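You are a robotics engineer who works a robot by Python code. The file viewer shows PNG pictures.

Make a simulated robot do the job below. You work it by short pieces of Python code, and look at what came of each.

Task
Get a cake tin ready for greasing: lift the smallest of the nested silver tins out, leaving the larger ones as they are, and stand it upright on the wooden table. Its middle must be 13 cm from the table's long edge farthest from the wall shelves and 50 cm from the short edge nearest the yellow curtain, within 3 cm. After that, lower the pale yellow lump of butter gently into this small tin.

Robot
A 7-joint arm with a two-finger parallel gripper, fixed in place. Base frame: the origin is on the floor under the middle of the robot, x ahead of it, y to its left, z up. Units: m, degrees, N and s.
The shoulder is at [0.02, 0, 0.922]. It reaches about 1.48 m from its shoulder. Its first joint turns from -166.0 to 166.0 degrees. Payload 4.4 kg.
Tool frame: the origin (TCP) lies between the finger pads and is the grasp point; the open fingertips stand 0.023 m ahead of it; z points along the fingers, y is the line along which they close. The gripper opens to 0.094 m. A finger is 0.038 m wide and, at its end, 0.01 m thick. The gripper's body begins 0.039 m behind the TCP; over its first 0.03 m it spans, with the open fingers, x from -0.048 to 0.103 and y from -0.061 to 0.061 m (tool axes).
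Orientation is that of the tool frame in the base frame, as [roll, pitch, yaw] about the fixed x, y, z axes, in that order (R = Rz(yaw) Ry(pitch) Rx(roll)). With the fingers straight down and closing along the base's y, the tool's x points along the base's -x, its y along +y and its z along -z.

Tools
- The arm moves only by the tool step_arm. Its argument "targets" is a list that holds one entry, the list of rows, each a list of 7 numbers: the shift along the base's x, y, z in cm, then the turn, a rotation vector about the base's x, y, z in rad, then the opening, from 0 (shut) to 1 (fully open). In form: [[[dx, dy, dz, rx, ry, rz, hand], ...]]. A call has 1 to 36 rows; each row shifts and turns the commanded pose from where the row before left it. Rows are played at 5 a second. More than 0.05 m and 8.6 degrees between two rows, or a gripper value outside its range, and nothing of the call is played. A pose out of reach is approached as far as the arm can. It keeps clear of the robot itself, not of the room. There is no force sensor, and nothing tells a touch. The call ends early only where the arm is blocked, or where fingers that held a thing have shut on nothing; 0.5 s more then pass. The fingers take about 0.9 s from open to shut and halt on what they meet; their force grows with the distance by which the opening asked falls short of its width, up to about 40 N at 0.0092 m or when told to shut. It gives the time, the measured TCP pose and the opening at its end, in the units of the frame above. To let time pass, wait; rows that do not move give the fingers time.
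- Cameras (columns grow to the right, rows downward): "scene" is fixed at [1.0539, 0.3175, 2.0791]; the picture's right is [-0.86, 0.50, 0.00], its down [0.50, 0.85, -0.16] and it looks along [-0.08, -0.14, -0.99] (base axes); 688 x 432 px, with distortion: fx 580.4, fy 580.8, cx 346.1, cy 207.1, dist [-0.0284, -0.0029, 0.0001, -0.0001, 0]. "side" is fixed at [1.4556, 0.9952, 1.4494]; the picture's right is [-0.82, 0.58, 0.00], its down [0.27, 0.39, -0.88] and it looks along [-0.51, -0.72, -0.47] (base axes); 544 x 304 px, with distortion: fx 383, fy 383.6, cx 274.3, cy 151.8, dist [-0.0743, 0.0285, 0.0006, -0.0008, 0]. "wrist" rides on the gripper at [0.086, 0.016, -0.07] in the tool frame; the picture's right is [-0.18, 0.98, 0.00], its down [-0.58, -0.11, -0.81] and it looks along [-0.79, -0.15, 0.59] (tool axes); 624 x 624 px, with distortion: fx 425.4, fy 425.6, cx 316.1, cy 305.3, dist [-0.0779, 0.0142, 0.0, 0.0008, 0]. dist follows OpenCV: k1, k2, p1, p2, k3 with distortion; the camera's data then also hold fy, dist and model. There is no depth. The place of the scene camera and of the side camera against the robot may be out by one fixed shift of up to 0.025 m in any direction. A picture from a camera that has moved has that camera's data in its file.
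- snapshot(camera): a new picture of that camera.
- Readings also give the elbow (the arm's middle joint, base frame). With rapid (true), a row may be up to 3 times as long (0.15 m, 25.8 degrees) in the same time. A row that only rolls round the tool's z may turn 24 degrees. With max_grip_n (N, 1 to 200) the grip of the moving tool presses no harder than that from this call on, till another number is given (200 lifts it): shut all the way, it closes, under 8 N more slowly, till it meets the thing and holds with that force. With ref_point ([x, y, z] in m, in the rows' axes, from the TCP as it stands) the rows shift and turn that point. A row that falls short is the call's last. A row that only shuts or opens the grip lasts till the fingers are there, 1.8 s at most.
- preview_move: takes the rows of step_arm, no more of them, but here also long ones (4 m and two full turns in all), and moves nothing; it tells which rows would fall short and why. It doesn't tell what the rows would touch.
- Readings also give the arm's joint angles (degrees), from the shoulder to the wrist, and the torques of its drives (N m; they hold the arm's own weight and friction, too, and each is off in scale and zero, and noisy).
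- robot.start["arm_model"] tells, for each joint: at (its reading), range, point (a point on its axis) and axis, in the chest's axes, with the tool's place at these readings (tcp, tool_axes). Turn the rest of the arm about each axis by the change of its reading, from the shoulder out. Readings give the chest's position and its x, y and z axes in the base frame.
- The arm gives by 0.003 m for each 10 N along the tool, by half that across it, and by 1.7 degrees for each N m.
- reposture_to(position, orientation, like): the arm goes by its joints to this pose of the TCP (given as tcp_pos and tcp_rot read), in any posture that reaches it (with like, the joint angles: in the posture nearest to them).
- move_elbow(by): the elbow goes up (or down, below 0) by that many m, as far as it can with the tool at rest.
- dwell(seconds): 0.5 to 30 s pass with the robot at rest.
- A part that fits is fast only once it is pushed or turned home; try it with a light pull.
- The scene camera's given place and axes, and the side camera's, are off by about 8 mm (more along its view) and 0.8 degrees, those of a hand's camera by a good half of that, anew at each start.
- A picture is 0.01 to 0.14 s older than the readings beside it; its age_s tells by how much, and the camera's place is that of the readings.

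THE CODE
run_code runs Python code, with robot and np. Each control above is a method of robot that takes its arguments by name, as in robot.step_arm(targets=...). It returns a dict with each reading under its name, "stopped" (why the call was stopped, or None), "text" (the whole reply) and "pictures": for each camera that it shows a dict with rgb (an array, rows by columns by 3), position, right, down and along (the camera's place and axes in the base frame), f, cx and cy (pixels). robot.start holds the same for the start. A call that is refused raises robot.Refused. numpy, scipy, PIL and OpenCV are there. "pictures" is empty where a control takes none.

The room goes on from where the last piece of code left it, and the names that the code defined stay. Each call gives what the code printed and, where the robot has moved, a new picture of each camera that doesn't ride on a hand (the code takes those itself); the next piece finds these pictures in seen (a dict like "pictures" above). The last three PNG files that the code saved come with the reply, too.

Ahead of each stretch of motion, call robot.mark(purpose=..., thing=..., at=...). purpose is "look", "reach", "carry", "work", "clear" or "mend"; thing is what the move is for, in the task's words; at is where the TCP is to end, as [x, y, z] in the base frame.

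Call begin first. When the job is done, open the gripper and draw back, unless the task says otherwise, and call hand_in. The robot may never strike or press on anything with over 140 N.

Request:
begin()

```text
The code runs in /workdir/runs/start0.
clock: 0.0
tcp_pos: [0.5087, 0.4953, 1.2113]
tcp_rot: [-180.0, 0.0, 180.0]
finger_gap: 0.0939
joint angles: [-45.4, -1.2, 11.5, 102.5, 0.0, 67.2, 45.4]
joint torques: [-0.32, -35.39, -36.31, -19.12, 0.12, 0.04, 0.22]
elbow: [0.0908, 0.0739, 1.5836]
chest position: [-0.0008, 0.0002, 0.9224]
chest axes: [[1.0, -0.0002, 0.0], [0.0002, 1.0, 0.0], [0.0, 0.0, 1.0]]
at 0 s; pictures: scene, side
```

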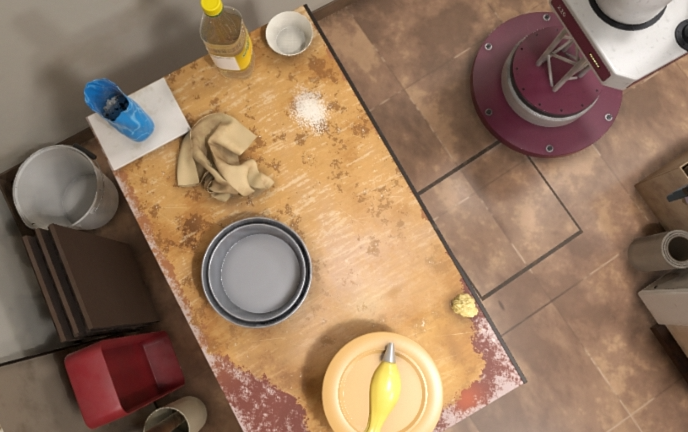

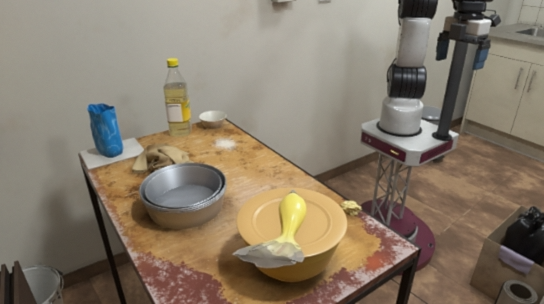

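```python
import cv2, json
from PIL import Image
s=robot.start
print([k for k in s.keys()])
print(s['text'])
print(s['arm_model'])
for k,p in s['pictures'].items():
    print(k,{a:(b if a!='rgb' else b.shape) for a,b in p.items()})
w=robot.snapshot(camera='wrist')
print(w['text'])
print({a:(b if a!='rgb' else b.shape) for a,b in w['pictures']['wrist'].items()})
def save(im,name,sc=2,box=None):
    if box: im=im[box[1]:box[3],box[0]:box[2]]
    Image.fromarray(cv2.resize(np.ascontiguousarray(im),None,fx=sc,fy=sc,interpolation=cv2.INTER_CUBIC)).save(name)
save(s['pictures']['scene']['rgb'],'a.png',2)
save(s['pictures']['side']['rgb'],'b.png',3)
save(w['pictures']['wrist']['rgb'],'c.png',1.5)
```

```text
['stopped', 'text', 'clock', 'tcp_pos', 'tcp_rot', 'finger_gap', 'joint angles', 'joint torques', 'elbow', 'chest position', 'chest axes', 'pictures', 'arm_model']
clock: 0.0
tcp_pos: [0.5087, 0.4953, 1.2113]
tcp_rot: [-180.0, 0.0, 180.0]
finger_gap: 0.0939
joint angles: [-45.4, -1.2, 11.5, 102.5, 0.0, 67.2, 45.4]
joint torques: [-0.32, -35.39, -36.31, -19.12, 0.12, 0.04, 0.22]
elbow: [0.0908, 0.0739, 1.5836]
chest position: [-0.0008, 0.0002, 0.9224]
chest axes: [[1.0, -0.0002, 0.0], [0.0002, 1.0, 0.0], [0.0, 0.0, 1.0]]
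{'at': [-45.35, -1.18, 11.46, 102.54, 0.0, 67.18, 45.37], 'range': [[-164.0, 164.0], [-84.0, 118.0], [-26.0, 95.0], [2.0, 147.0], [-164.0, 164.0], [-115.0, 115.0], [-172.0, 172.0]], 'point': [[0.02, 0.0, -0.2219], [0.02, 0.0, 0.0], [0.0151, -0.0049, 0.3379], [0.0914, 0.0723, 0.6618], [0.2341, 0.2167, 0.6294], [0.5089, 0.4949, 0.4648], [0.5089, 0.4949, 0.3948]], 'axis': [[0.0, 0.0, -1.0], [-0.7114, 0.7028, 0.0], [-0.7114, 0.7028, 0.0], [-0.7114, 0.7028, 0.0], [0.6477, 0.6557, -0.3879], [-0.7114, 0.7027, -0.0001], [0.0001, 0.0, -1.0]], 'slides': [False, False, False, False, False, False, False], 'tcp': [0.5089, 0.4949, 0.2878], 'tool_axes': [[-1.0, 0.0002, -0.0001], [0.0002, 1.0, 0.0], [0.0001, 0.0, -1.0]]}
scene {'position': array([1.0539, 0.3175, 2.0791]), 'right': array([-0.8643,  0.503 ,  0.    ]), 'down': array([ 0.4966,  0.8533, -0.159 ]), 'along': array([-0.08  , -0.1374, -0.9873]), 'f': 580.4, 'cx': 346.1, 'cy': 207.1, 'fy': 580.8, 'dist': array([-0.0284, -0.0029,  0.0001, -0.0001,  0.    ]), 'model': 'radial', 'age_s': 0.111, 'rgb': (432, 688, 3)}
wrist {'position': array([0.4217, 0.5117, 1.2797]), 'right': array([ 0.1844,  0.9828, -0.0019]), 'down': array([ 0.5819, -0.1076,  0.8061]), 'along': array([ 0.7921, -0.1498, -0.5918]), 'f': 425.4, 'cx': 316.1, 'cy': 305.3, 'fy': 425.6, 'dist': array([-0.0779,  0.0142,  0.    ,  0.0008,  0.    ]), 'model': 'radial', 'age_s': 0.031, 'rgb': (624, 624, 3)}
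side {'position': array([1.4556, 0.9952, 1.4494]), 'right': array([-0.8162,  0.5777,  0.    ]), 'down': array([ 0.274 ,  0.3872, -0.8803]), 'along': array([-0.5086, -0.7186, -0.4743]), 'f': 383.0, 'cx': 274.3, 'cy': 151.8, 'fy': 383.6, 'dist': array([-0.0743,  0.0285,  0.0006, -0.0008,  0.    ]), 'model': 'radial', 'age_s': 0.111, 'rgb': (304, 544, 3)}
taken
{'position': array([0.4217, 0.5117, 1.2797]), 'right': array([ 0.1844,  0.9828, -0.0019]), 'down': array([ 0.5819, -0.1076,  0.8061]), 'along': array([ 0.7921, -0.1498, -0.5918]), 'f': 425.4, 'cx': 316.1, 'cy': 305.3, 'fy': 425.6, 'dist': array([-0.0779,  0.0142,  0.    ,  0.0008,  0.    ]), 'model': 'radial', 'age_s': 0.031, 'rgb': (624, 624, 3)}
at 0 s; pictures: a.png, b.png, c.png
```

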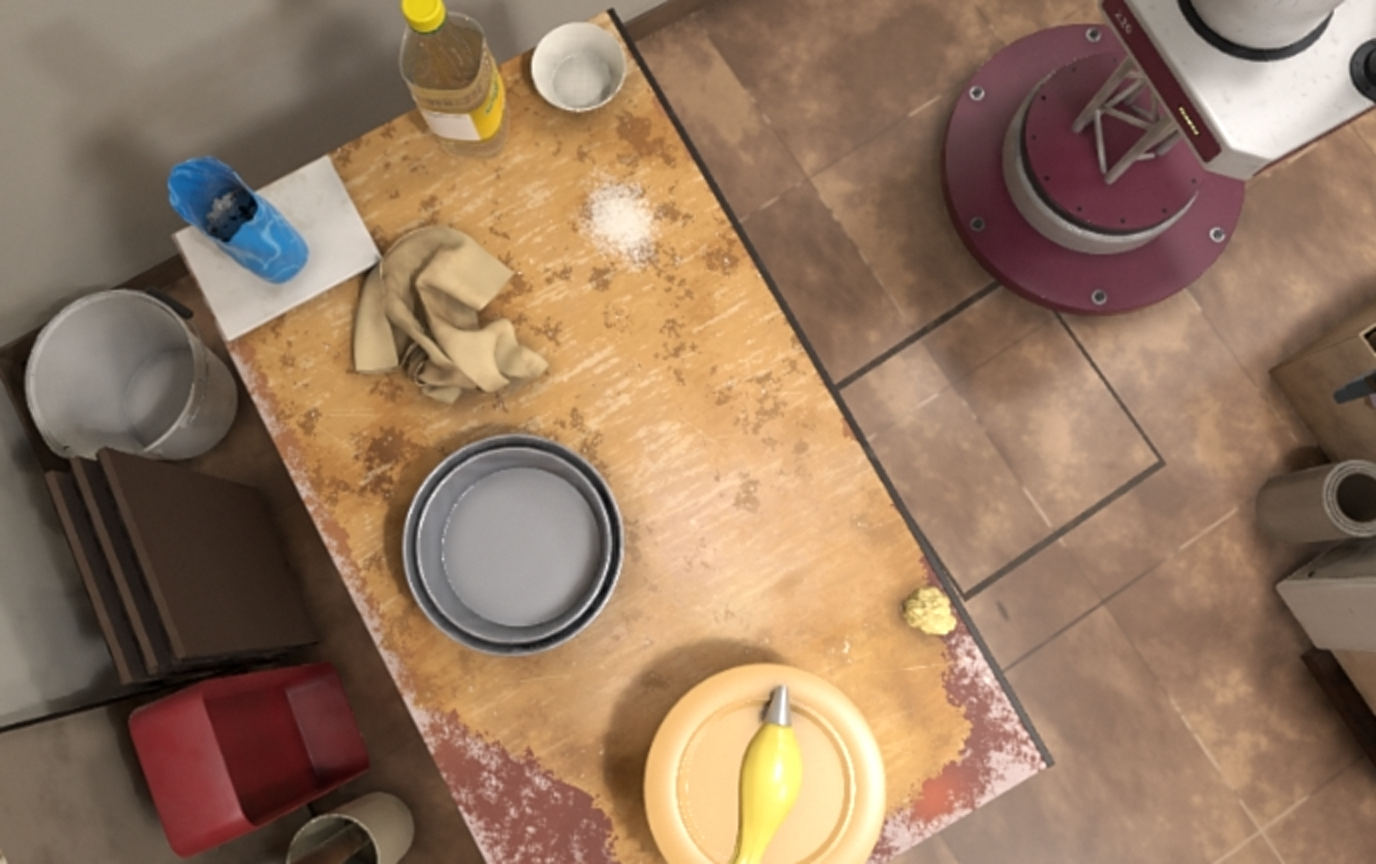

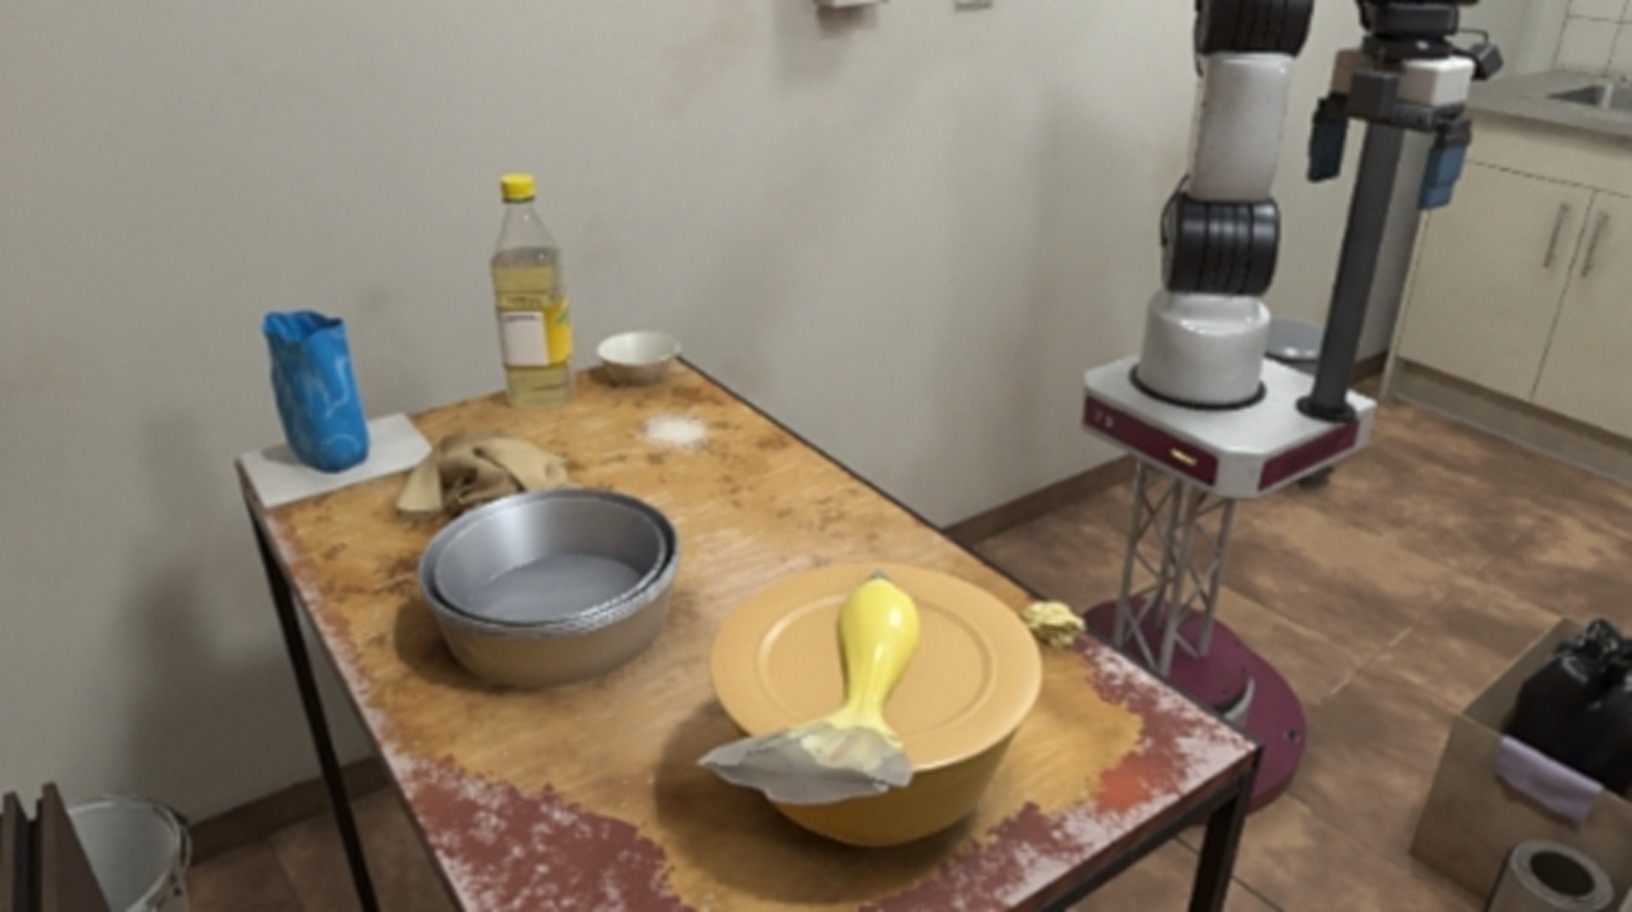

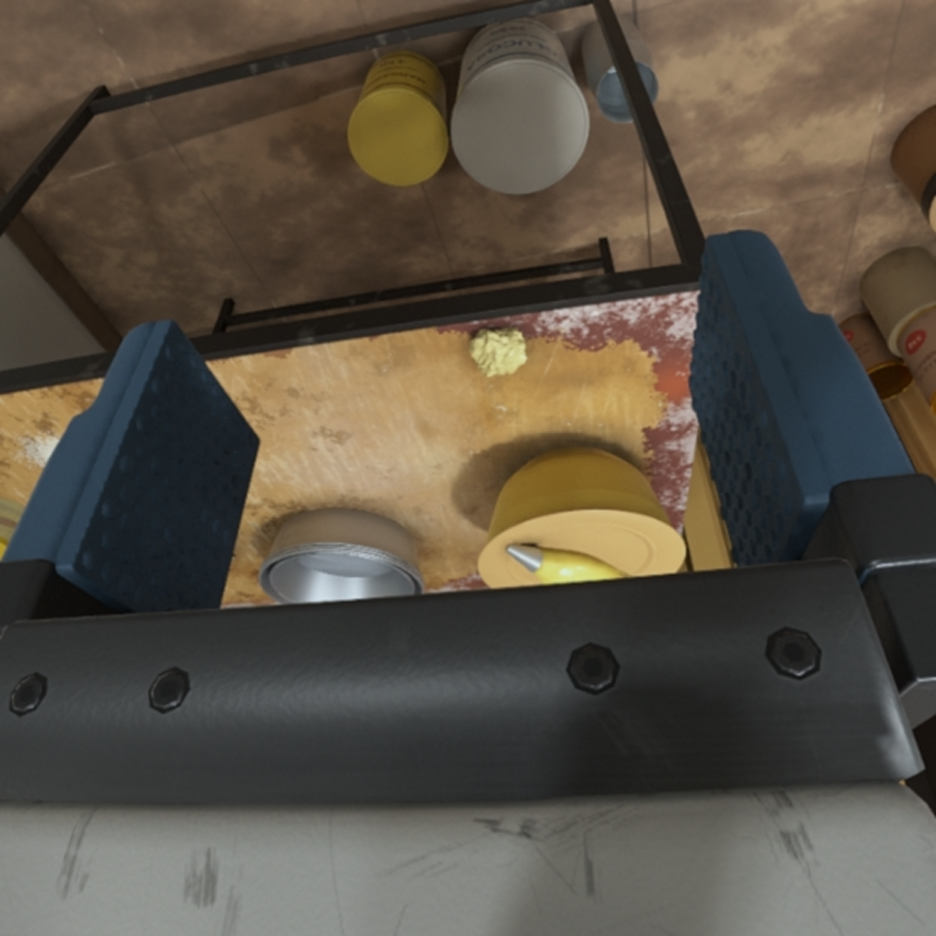

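```python
P0=dict(s['pictures']); P0['wrist']=w['pictures']['wrist']
def Km(p): return np.array([[p['f'],0,p['cx']],[0,p['fy'],p['cy']],[0,0,1.]])
def Rm(p): return np.array([p['right'],p['down'],p['along']])
def ray(p,u,v):
    xy=cv2.undistortPoints(np.array([[[u,v]]],float),Km(p),np.array(p['dist'],float))[0,0]
    d=Rm(p).T@np.array([xy[0],xy[1],1]); return np.array(p['position']),d/np.linalg.norm(d)
def onz(p,u,v,z):
    o,d=ray(p,u,v); return o+d*(z-o[2])/d[2]
def proj(p,X):
    X=np.atleast_2d(np.array(X,float)); C=(X-p['position'])@Rm(p).T
    return cv2.projectPoints(C,np.zeros(3),np.zeros(3),Km(p),np.array(p['dist'],float))[0][:,0]
def tri(*obs):
    A=np.zeros((3,3));b=np.zeros(3);rs=[]
    for p,u,v in obs:
        o,d=ray(p,u,v);M=np.eye(3)-np.outer(d,d);A+=M;b+=M@o;rs.append((o,M))
    X=np.linalg.solve(A,b); return X,[round(float(np.linalg.norm(M@(X-o))),4) for o,M in rs]
np.set_printoptions(precision=4,suppress=True)
S,D,W=P0['scene'],P0['side'],P0['wrist']
print('corner near,+y',tri((S,1052/2,766/2),(D,1260/3,745/3)))
print('corner near,-y',tri((S,612/2,9/2),(D,680/3,356/3)))
print('corner far,-y',tri((S,174/2,235/2),(D,236/3,461/3)))
print('butter',tri((S,929/2,611/2),(D,1053/3,622/3)),tri((S,929/2,611/2),(D,1053/3,622/3),(W,498/1.5,352/1.5)))
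print('nozzle',tri((S,781/2,687/2),(D,879/3,572/3)),tri((S,781/2,687/2),(D,879/3,572/3),(W,508/1.5,549/1.5)))
save(S['rgb'],'a.png',7,(190,205,325,340))
save(D['rgb'],'b.png',9,(130,150,240,240))
save(W['rgb'][::-1,::-1],'c.png',2.5,(0,180,624,624))
```

```text
corner near,+y (array([0.8151, 0.6528, 0.8506]), [0.0053, 0.0053])
corner near,-y (array([ 0.783 , -0.3138,  0.82  ]), [0.0102, 0.0102])
corner far,-y (array([ 1.3506, -0.3248,  0.8298]), [0.0034, 0.0034])
butter (array([0.8406, 0.4552, 0.8576]), [0.0074, 0.0074]) (array([0.8379, 0.4547, 0.8529]), [0.0084, 0.0072, 0.0026])
nozzle (array([1.0156, 0.4327, 0.9658]), [0.0077, 0.0077]) (array([1.0148, 0.4336, 0.9628]), [0.0087, 0.0073, 0.0033])
at 0 s; pictures: a.png, b.png, c.png
```

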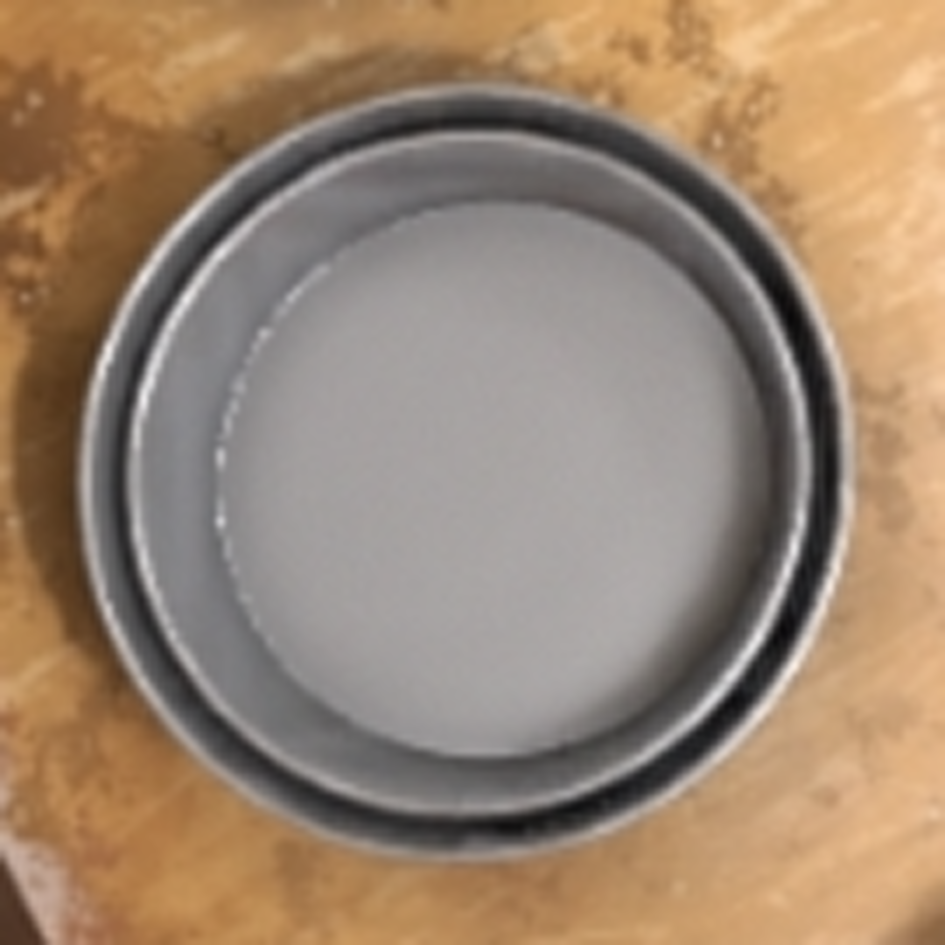

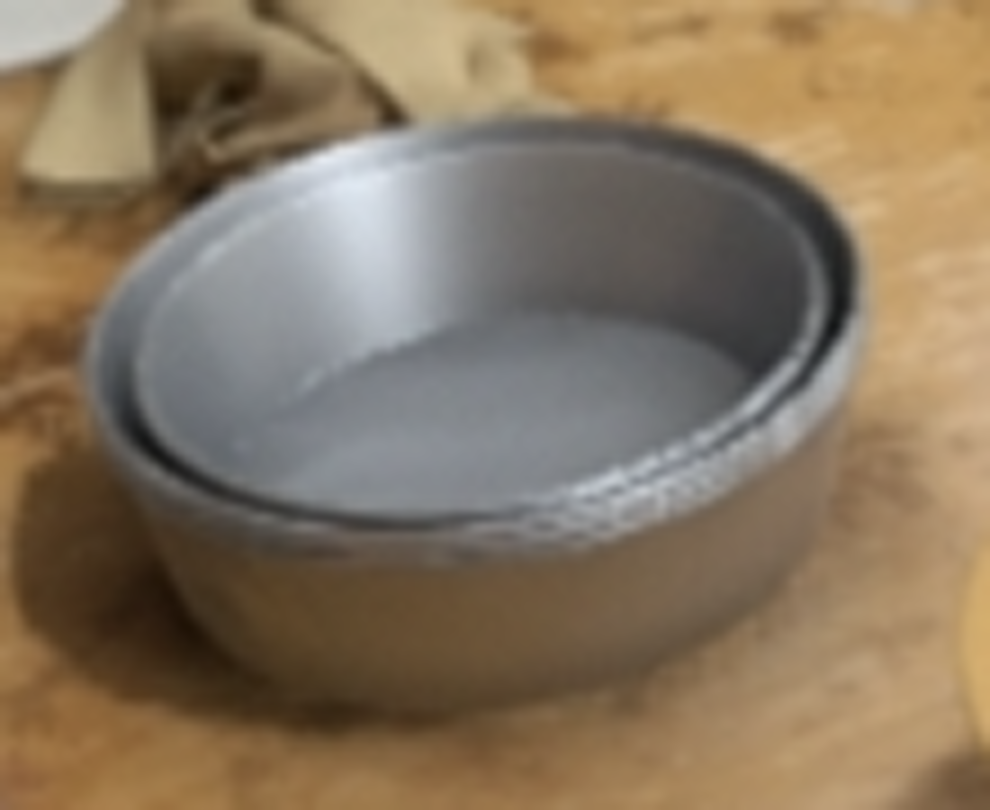

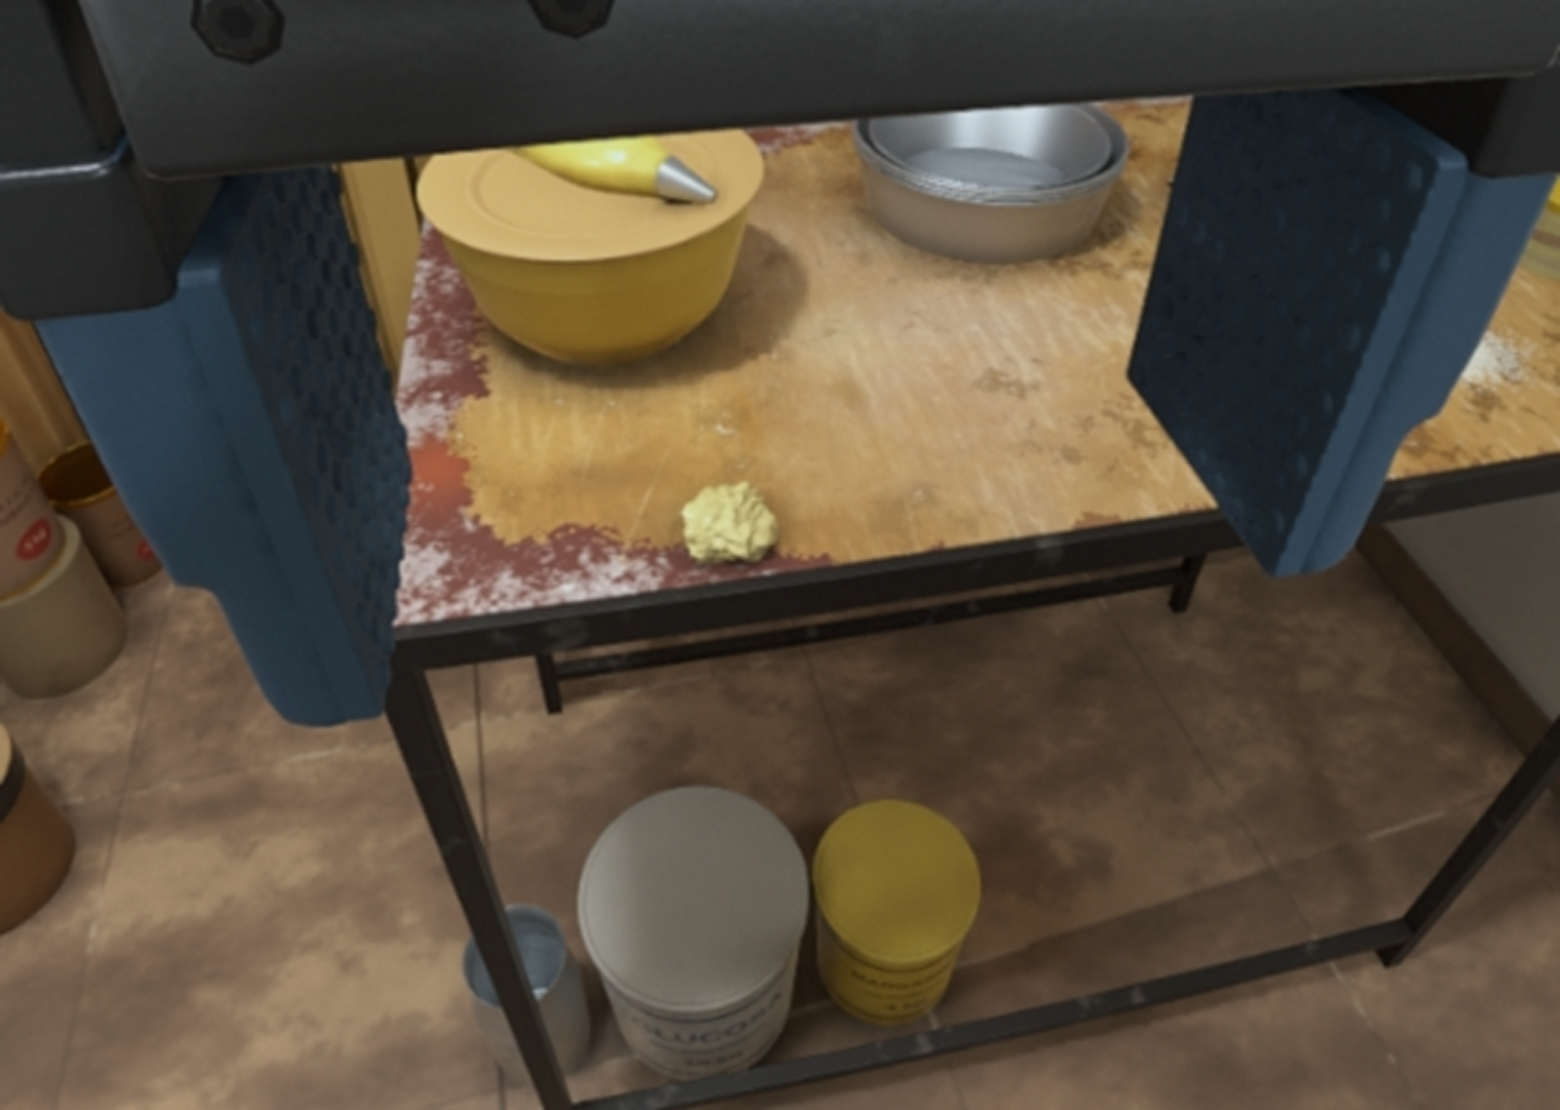

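```python
from scipy.optimize import least_squares
from scipy.ndimage import map_coordinates
g=S['rgb'].astype(float).mean(2)
c0=np.array([190+467/7-0.5,205+472/7-0.5])
# polar unwrap
th=np.radians(np.arange(0,360,0.5)); rr=np.arange(30,62,0.1)
U=c0[0]+rr[:,None]*np.cos(th); V=c0[1]+rr[:,None]*np.sin(th)
pol=np.stack([map_coordinates(S['rgb'][...,k].astype(float),[V,U],order=3) for k in range(3)],-1).clip(0,255).astype(np.uint8)
save(pol,'a.png',2)
def up(box,sc,pts): return [((x+0.5)/sc-0.5+box[0],(y+0.5)/sc-0.5+box[1]) for x,y in pts]
def fitc(P):
    P=np.array(P);A=np.c_[2*P[:,0],2*P[:,1],np.ones(len(P))];b=(P[:,:2]**2).sum(1)
    x=np.linalg.lstsq(A,b,rcond=None)[0];r=np.sqrt(x[2]+x[0]**2+x[1]**2)
    return np.array([x[0],x[1],r,np.std(np.hypot(P[:,0]-x[0],P[:,1]-x[1]))])
sm=up((190,205),7,[(135,475),(470,133),(805,470),(470,810),(232,236),(706,232),(232,712),(708,710)])
bg=up((190,205),7,[(86,475),(470,88),(848,470),(470,853)])
bt=up((190,205),7,[(220,490),(500,202),(770,480),(495,755)])
sm2=up((130,150),9,[(140,380),(560,143),(820,295),(400,520),(250,218),(700,440),(230,483)])
bg2=up((130,150),9,[(90,375),(540,120),(862,290),(400,545),(220,200),(200,500)])
for z in (0.88,0.89,0.90,0.91,0.92):
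    print(z,'small',fitc([onz(S,*q,z) for q in sm]),fitc([onz(D,*q,z) for q in sm2]),'big',fitc([onz(S,*q,z) for q in bg]),fitc([onz(D,*q,z) for q in bg2]))
print(fitc([onz(S,*q,0.85) for q in bt]))
save(W['rgb'][::-1,::-1],'b.png',9,(335,210,460,295))
save(D['rgb'],'c.png',9,(420,0,520,80))
```

```text
0.88 small [1.1832 0.1739 0.0988 0.0007] [1.1551 0.1417 0.1016 0.001 ] big [1.1836 0.1727 0.1121 0.0001] [1.1542 0.1395 0.1152 0.0012]
0.89 small [1.1821 0.1751 0.098  0.0007] [1.1604 0.1567 0.0998 0.001 ] big [1.1825 0.1739 0.1111 0.0001] [1.1595 0.1545 0.1132 0.0012]
0.9 small [1.181  0.1763 0.0972 0.0007] [1.1656 0.1717 0.098  0.001 ] big [1.1814 0.1751 0.1102 0.0001] [1.1648 0.1696 0.1111 0.0012]
0.91 small [1.18   0.1775 0.0963 0.0007] [1.1709 0.1867 0.0962 0.001 ] big [1.1803 0.1763 0.1093 0.0001] [1.1701 0.1846 0.1091 0.0012]
0.92 small [1.1789 0.1787 0.0955 0.0007] [1.1762 0.2017 0.0944 0.0009] big [1.1792 0.1775 0.1083 0.0001] [1.1754 0.1996 0.1071 0.0011]
[1.181  0.1761 0.0829 0.    ]
at 0 s; pictures: a.png, b.png, c.png
```

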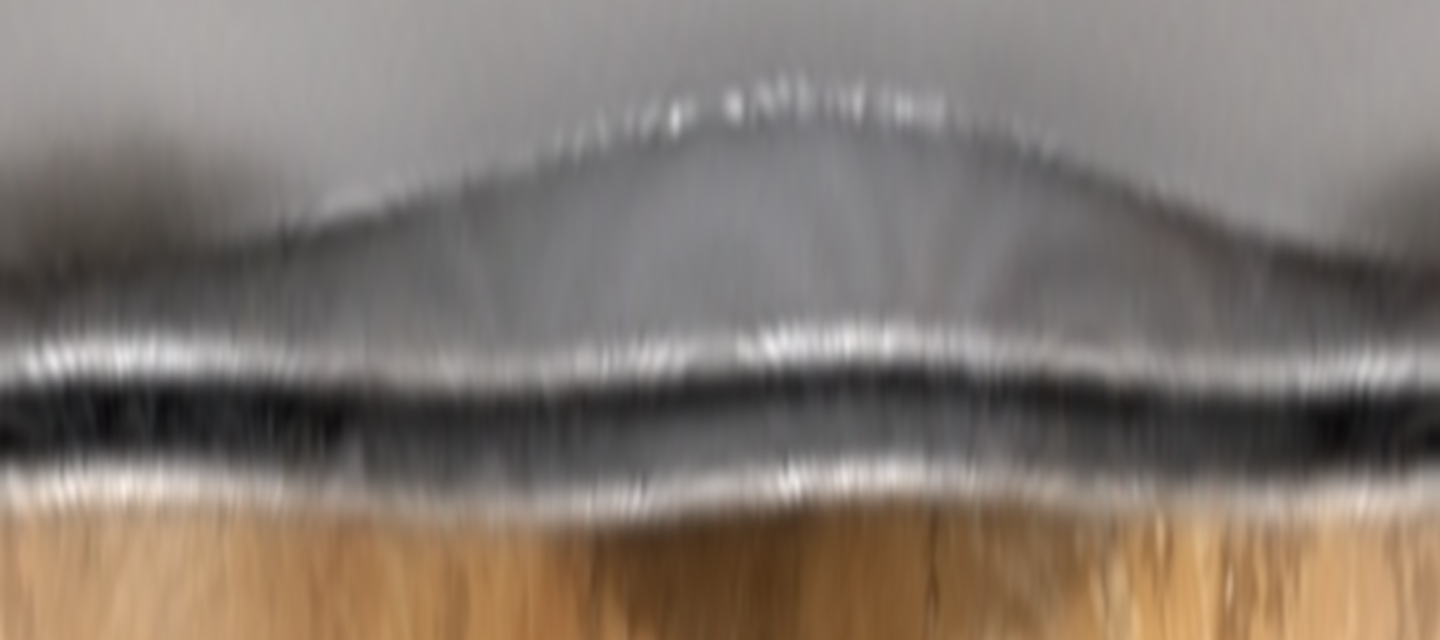

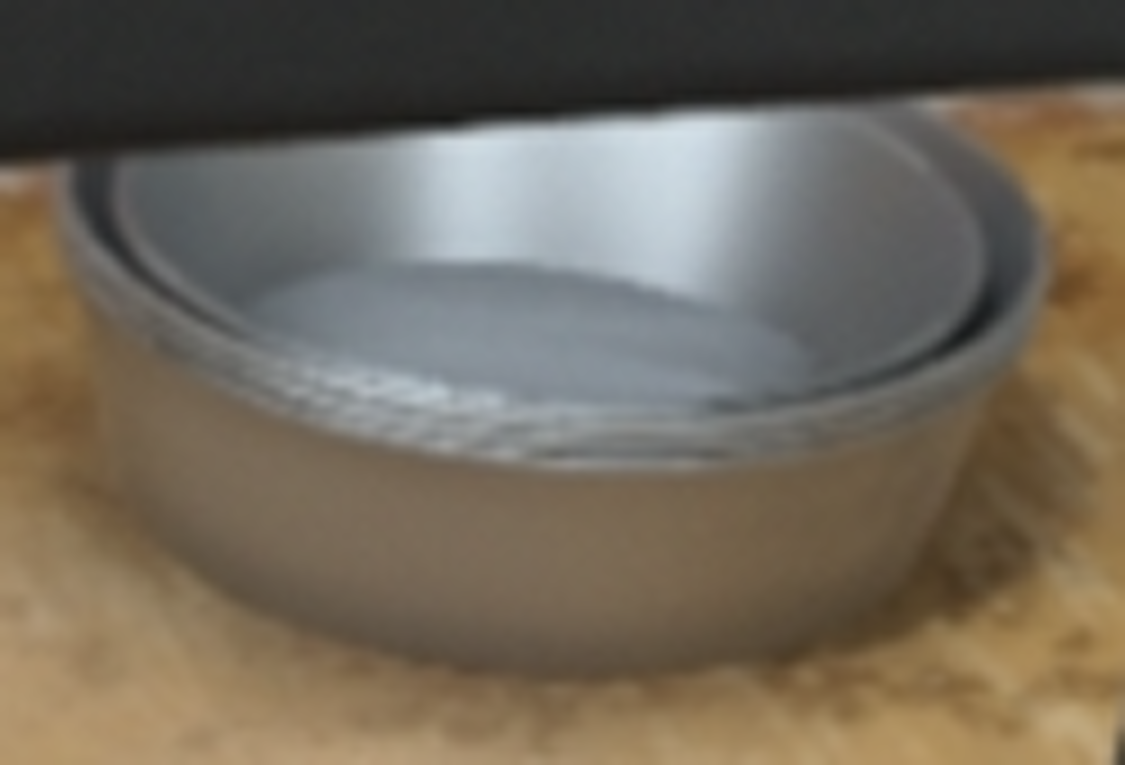

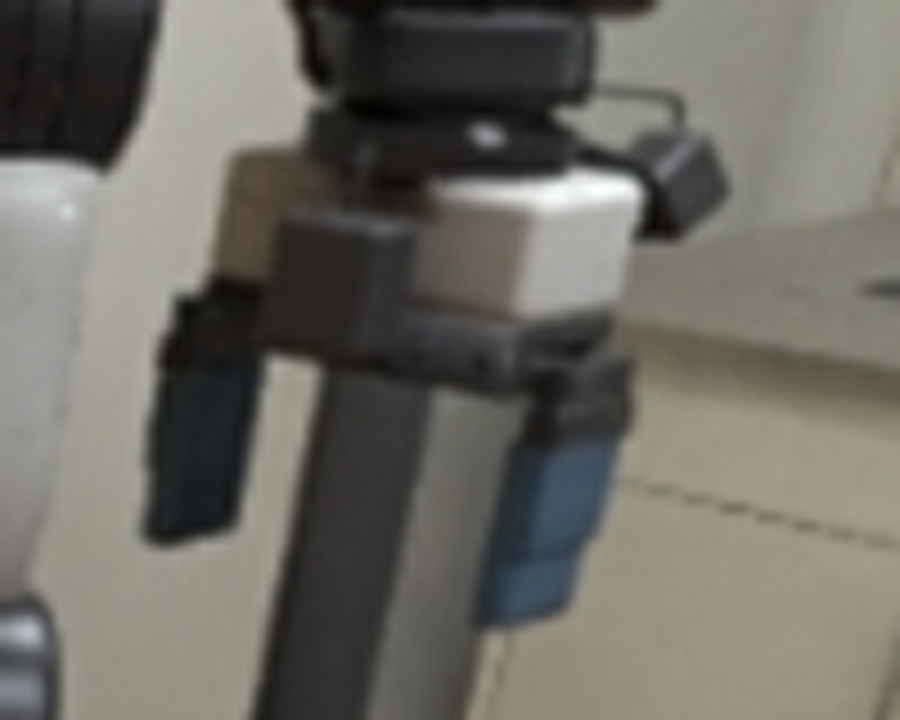

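```python
from scipy.spatial.transform import Rotation as Rot, Slerp
from scipy.interpolate import CubicSpline
def RR(rpy): return Rot.from_euler('xyz',rpy,degrees=True)
R0=RR([180,0,180])
cur={'p':np.array(s['tcp_pos'],float),'R':R0,'g':1.0}
def plan(pts,R=None,g=None,step=0.035,nmin=3,grange=(0,1),rrange=(0,1)):
    # bezier through control points, eased
    C=np.array([cur['p']]+[np.array(q,float) for q in pts])
    t=np.linspace(0,1,400)[:,None,None]; B=np.repeat(C[None],400,0)
    while B.shape[1]>1: B=B[:,:-1]*(1-t)+B[:,1:]*t
    B=B[:,0]; L=np.r_[0,np.cumsum(np.linalg.norm(np.diff(B,axis=0),axis=1))]
    R=cur['R'] if R is None else R; g=cur['g'] if g is None else g
    rv=(R*cur['R'].inv()).as_rotvec()
    n=int(max(nmin,np.ceil(1.35*L[-1]/step),np.ceil(1.35*np.linalg.norm(rv)/0.12/(rrange[1]-rrange[0]))))
    x=(np.arange(n)+0.5)/n; v=np.minimum(1,np.minimum(x,1-x)/0.25); sfr=np.r_[0,np.cumsum(v)]/v.sum()
    Pp=np.stack([np.interp(sfr*L[-1],L,B[:,k]) for k in range(3)],1)
    fr=lambda r:np.clip((sfr-r[0])/(r[1]-r[0]),0,1)
    a=fr(rrange); b=fr(grange)
    rows=[[*map(float,(Pp[i+1]-Pp[i])*100),*map(float,rv*(a[i+1]-a[i])),float(np.clip(cur['g']+(g-cur['g'])*b[i+1],0,1))] for i in range(n)]
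    return rows,{'p':C[-1],'R':R,'g':g}
log=[]
def run(rows,end,**k):
    r=robot.step_arm(targets=[rows],**k); cur.update(end); log.append(r)
    print(len(rows),'rows; cmd',cur['p'],cur['R'].as_euler('xyz',degrees=True)); print(r['text']); return r
def go(pts,R=None,g=None,kw={},**k): return run(*plan(pts,R,g,**k),**kw)
WP=[(W,s)]
def wsnap():
    p=robot.snapshot(camera='wrist')['pictures']['wrist']; WP.append((p,log[-1])); return p
rows,end=plan([(0.96,0.255,1.10)],step=0.045)
print(robot.preview_move(targets=[rows+[[22,2,-20,-0.2,0,0,1]]])['text'])
robot.mark(purpose='reach',thing='smallest silver tin',at=[1.175,0.265,0.905])
r=run(rows,end)
print(r['pictures'].keys())
p=wsnap(); save(p['rgb'][::-1,::-1],'a.png',2.5,(0,180,624,624))
```

```text
every row is in reach
16 rows; cmd [0.96  0.255 1.1  ] [180.   0. 180.]
clock: 3.5
tcp_pos: [0.9594, 0.2575, 1.099]
tcp_rot: [-180.0, -0.1, 180.0]
finger_gap: 0.0939
joint angles: [-15.3, 24.8, 11.3, 76.8, 0.0, 67.1, 15.3]
joint torques: [0.69, -66.13, -47.22, -18.65, 0.21, -0.09, 0.26]
elbow: [0.3866, 0.099, 1.4752]
joints allow a turn about the tool's z of: [150.0, -180.0]
chest position: [-0.0008, 0.0002, 0.9224]
chest axes: [[1.0, 0.0, 0.0], [0.0, 1.0, 0.0], [0.0, 0.0, 1.0]]
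dict_keys([])
at 4 s; pictures: scene, side, a.png
```

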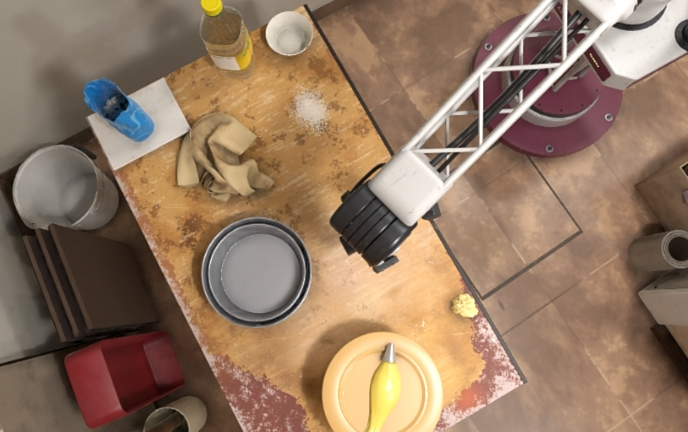

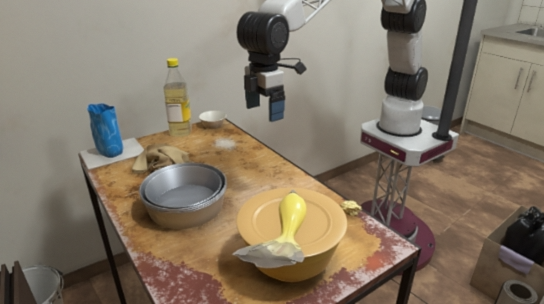

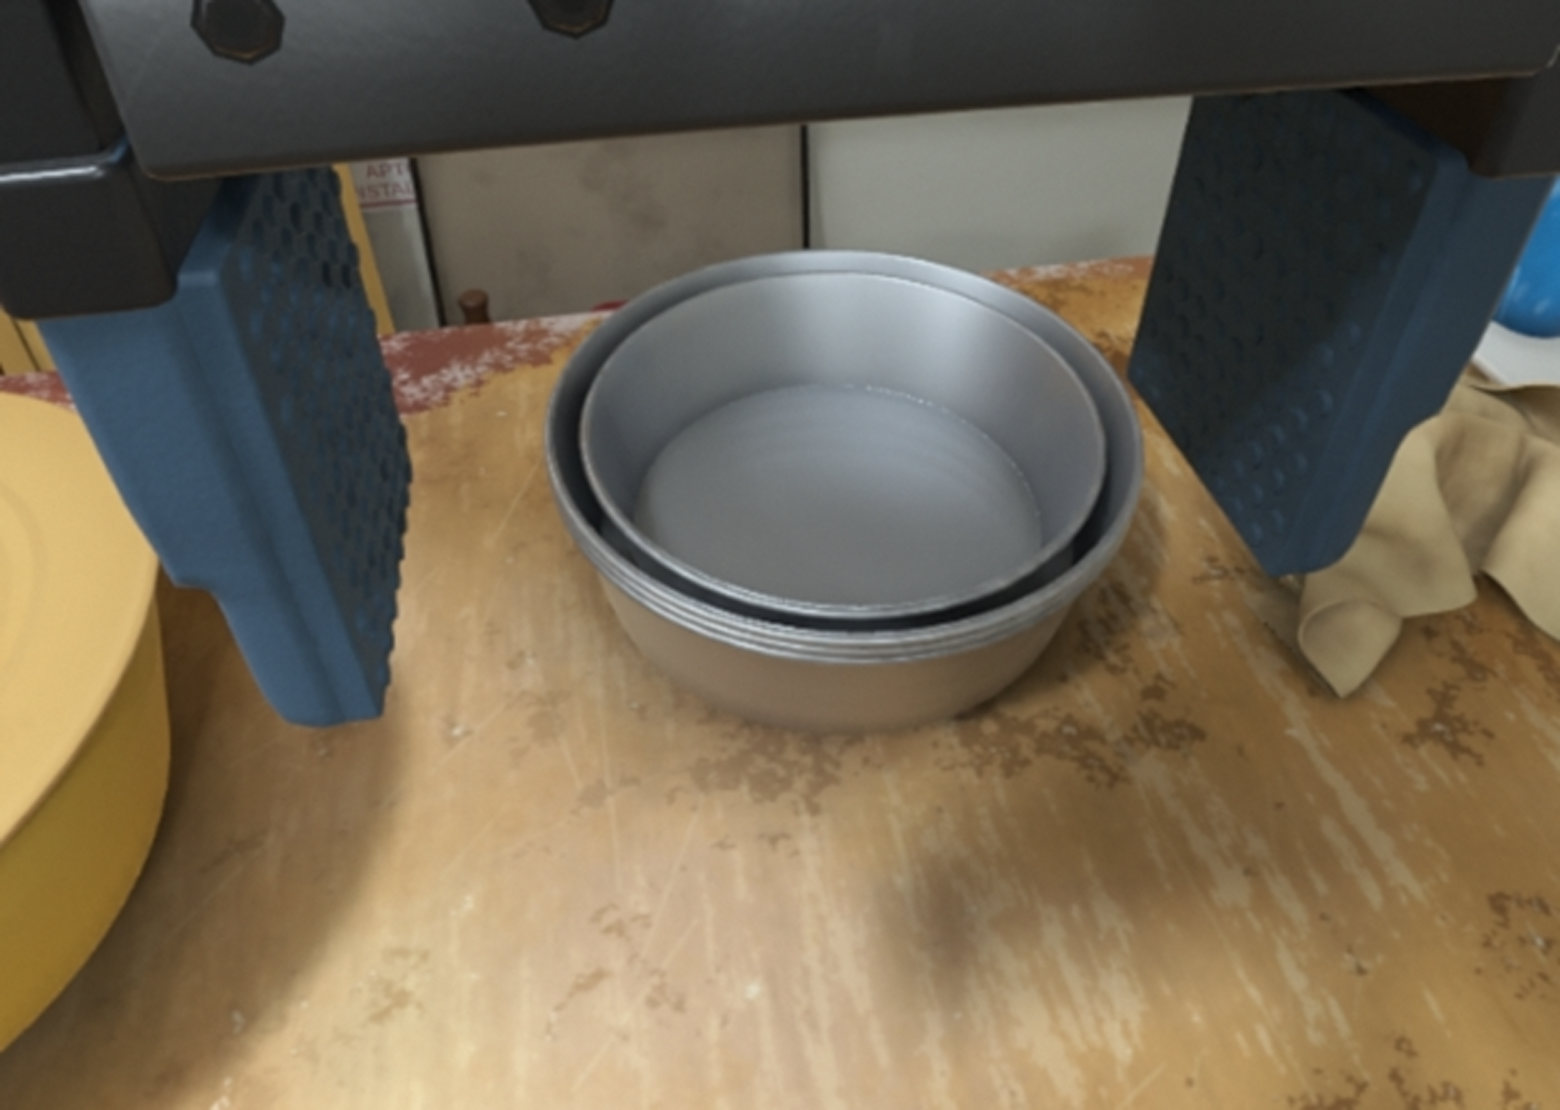

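```python
W1=p; print(W1['position'],W1['along'], W1['position']-np.array(r['tcp_pos']), W['position']-np.array(s['tcp_pos']))
D1=seen['side'];S1=seen['scene']
def ortho(p,z,x0=0.75,x1=1.42,y0=-0.38,y1=0.72,res=0.001):
    xs=np.arange(x1,x0,-res); ys=np.arange(y1,y0,-res)
    X,Y=np.meshgrid(xs,ys,indexing='ij'); Pn=np.stack([X,Y,np.full_like(X,z)],-1).reshape(-1,3)
    C=(Pn-p['position'])@Rm(p).T; x=C[:,0]/C[:,2];y=C[:,1]/C[:,2];r2=x*x+y*y;k=p['dist']
    f=1+k[0]*r2+k[1]*r2*r2
    u=p['f']*(x*f+2*k[2]*x*y+k[3]*(r2+2*x*x))+p['cx']; v=p['fy']*(y*f+k[2]*(r2+2*y*y)+2*k[3]*x*y)+p['cy']
    bad=(C[:,2]<0.01)|(r2>1.6); u[bad]=-5
    return cv2.remap(p['rgb'],u.reshape(X.shape).astype(np.float32),v.reshape(X.shape).astype(np.float32),cv2.INTER_CUBIC)
oS,oD,oW,oW1=[ortho(q,0.835) for q in (S,D,W,W1)]
save(np.vstack([oS,oD]),'a.png',1); save(np.vstack([oW,oW1]),'b.png',1)
save(W1['rgb'][::-1,::-1],'c.png',6,(205,265,470,485))
```

```text
[0.8715 0.2733 1.1683] [ 0.7913 -0.1501 -0.5927] [-0.0879  0.0158  0.0693] [-0.087   0.0164  0.0684]
at 4 s; pictures: a.png, b.png, c.png
```

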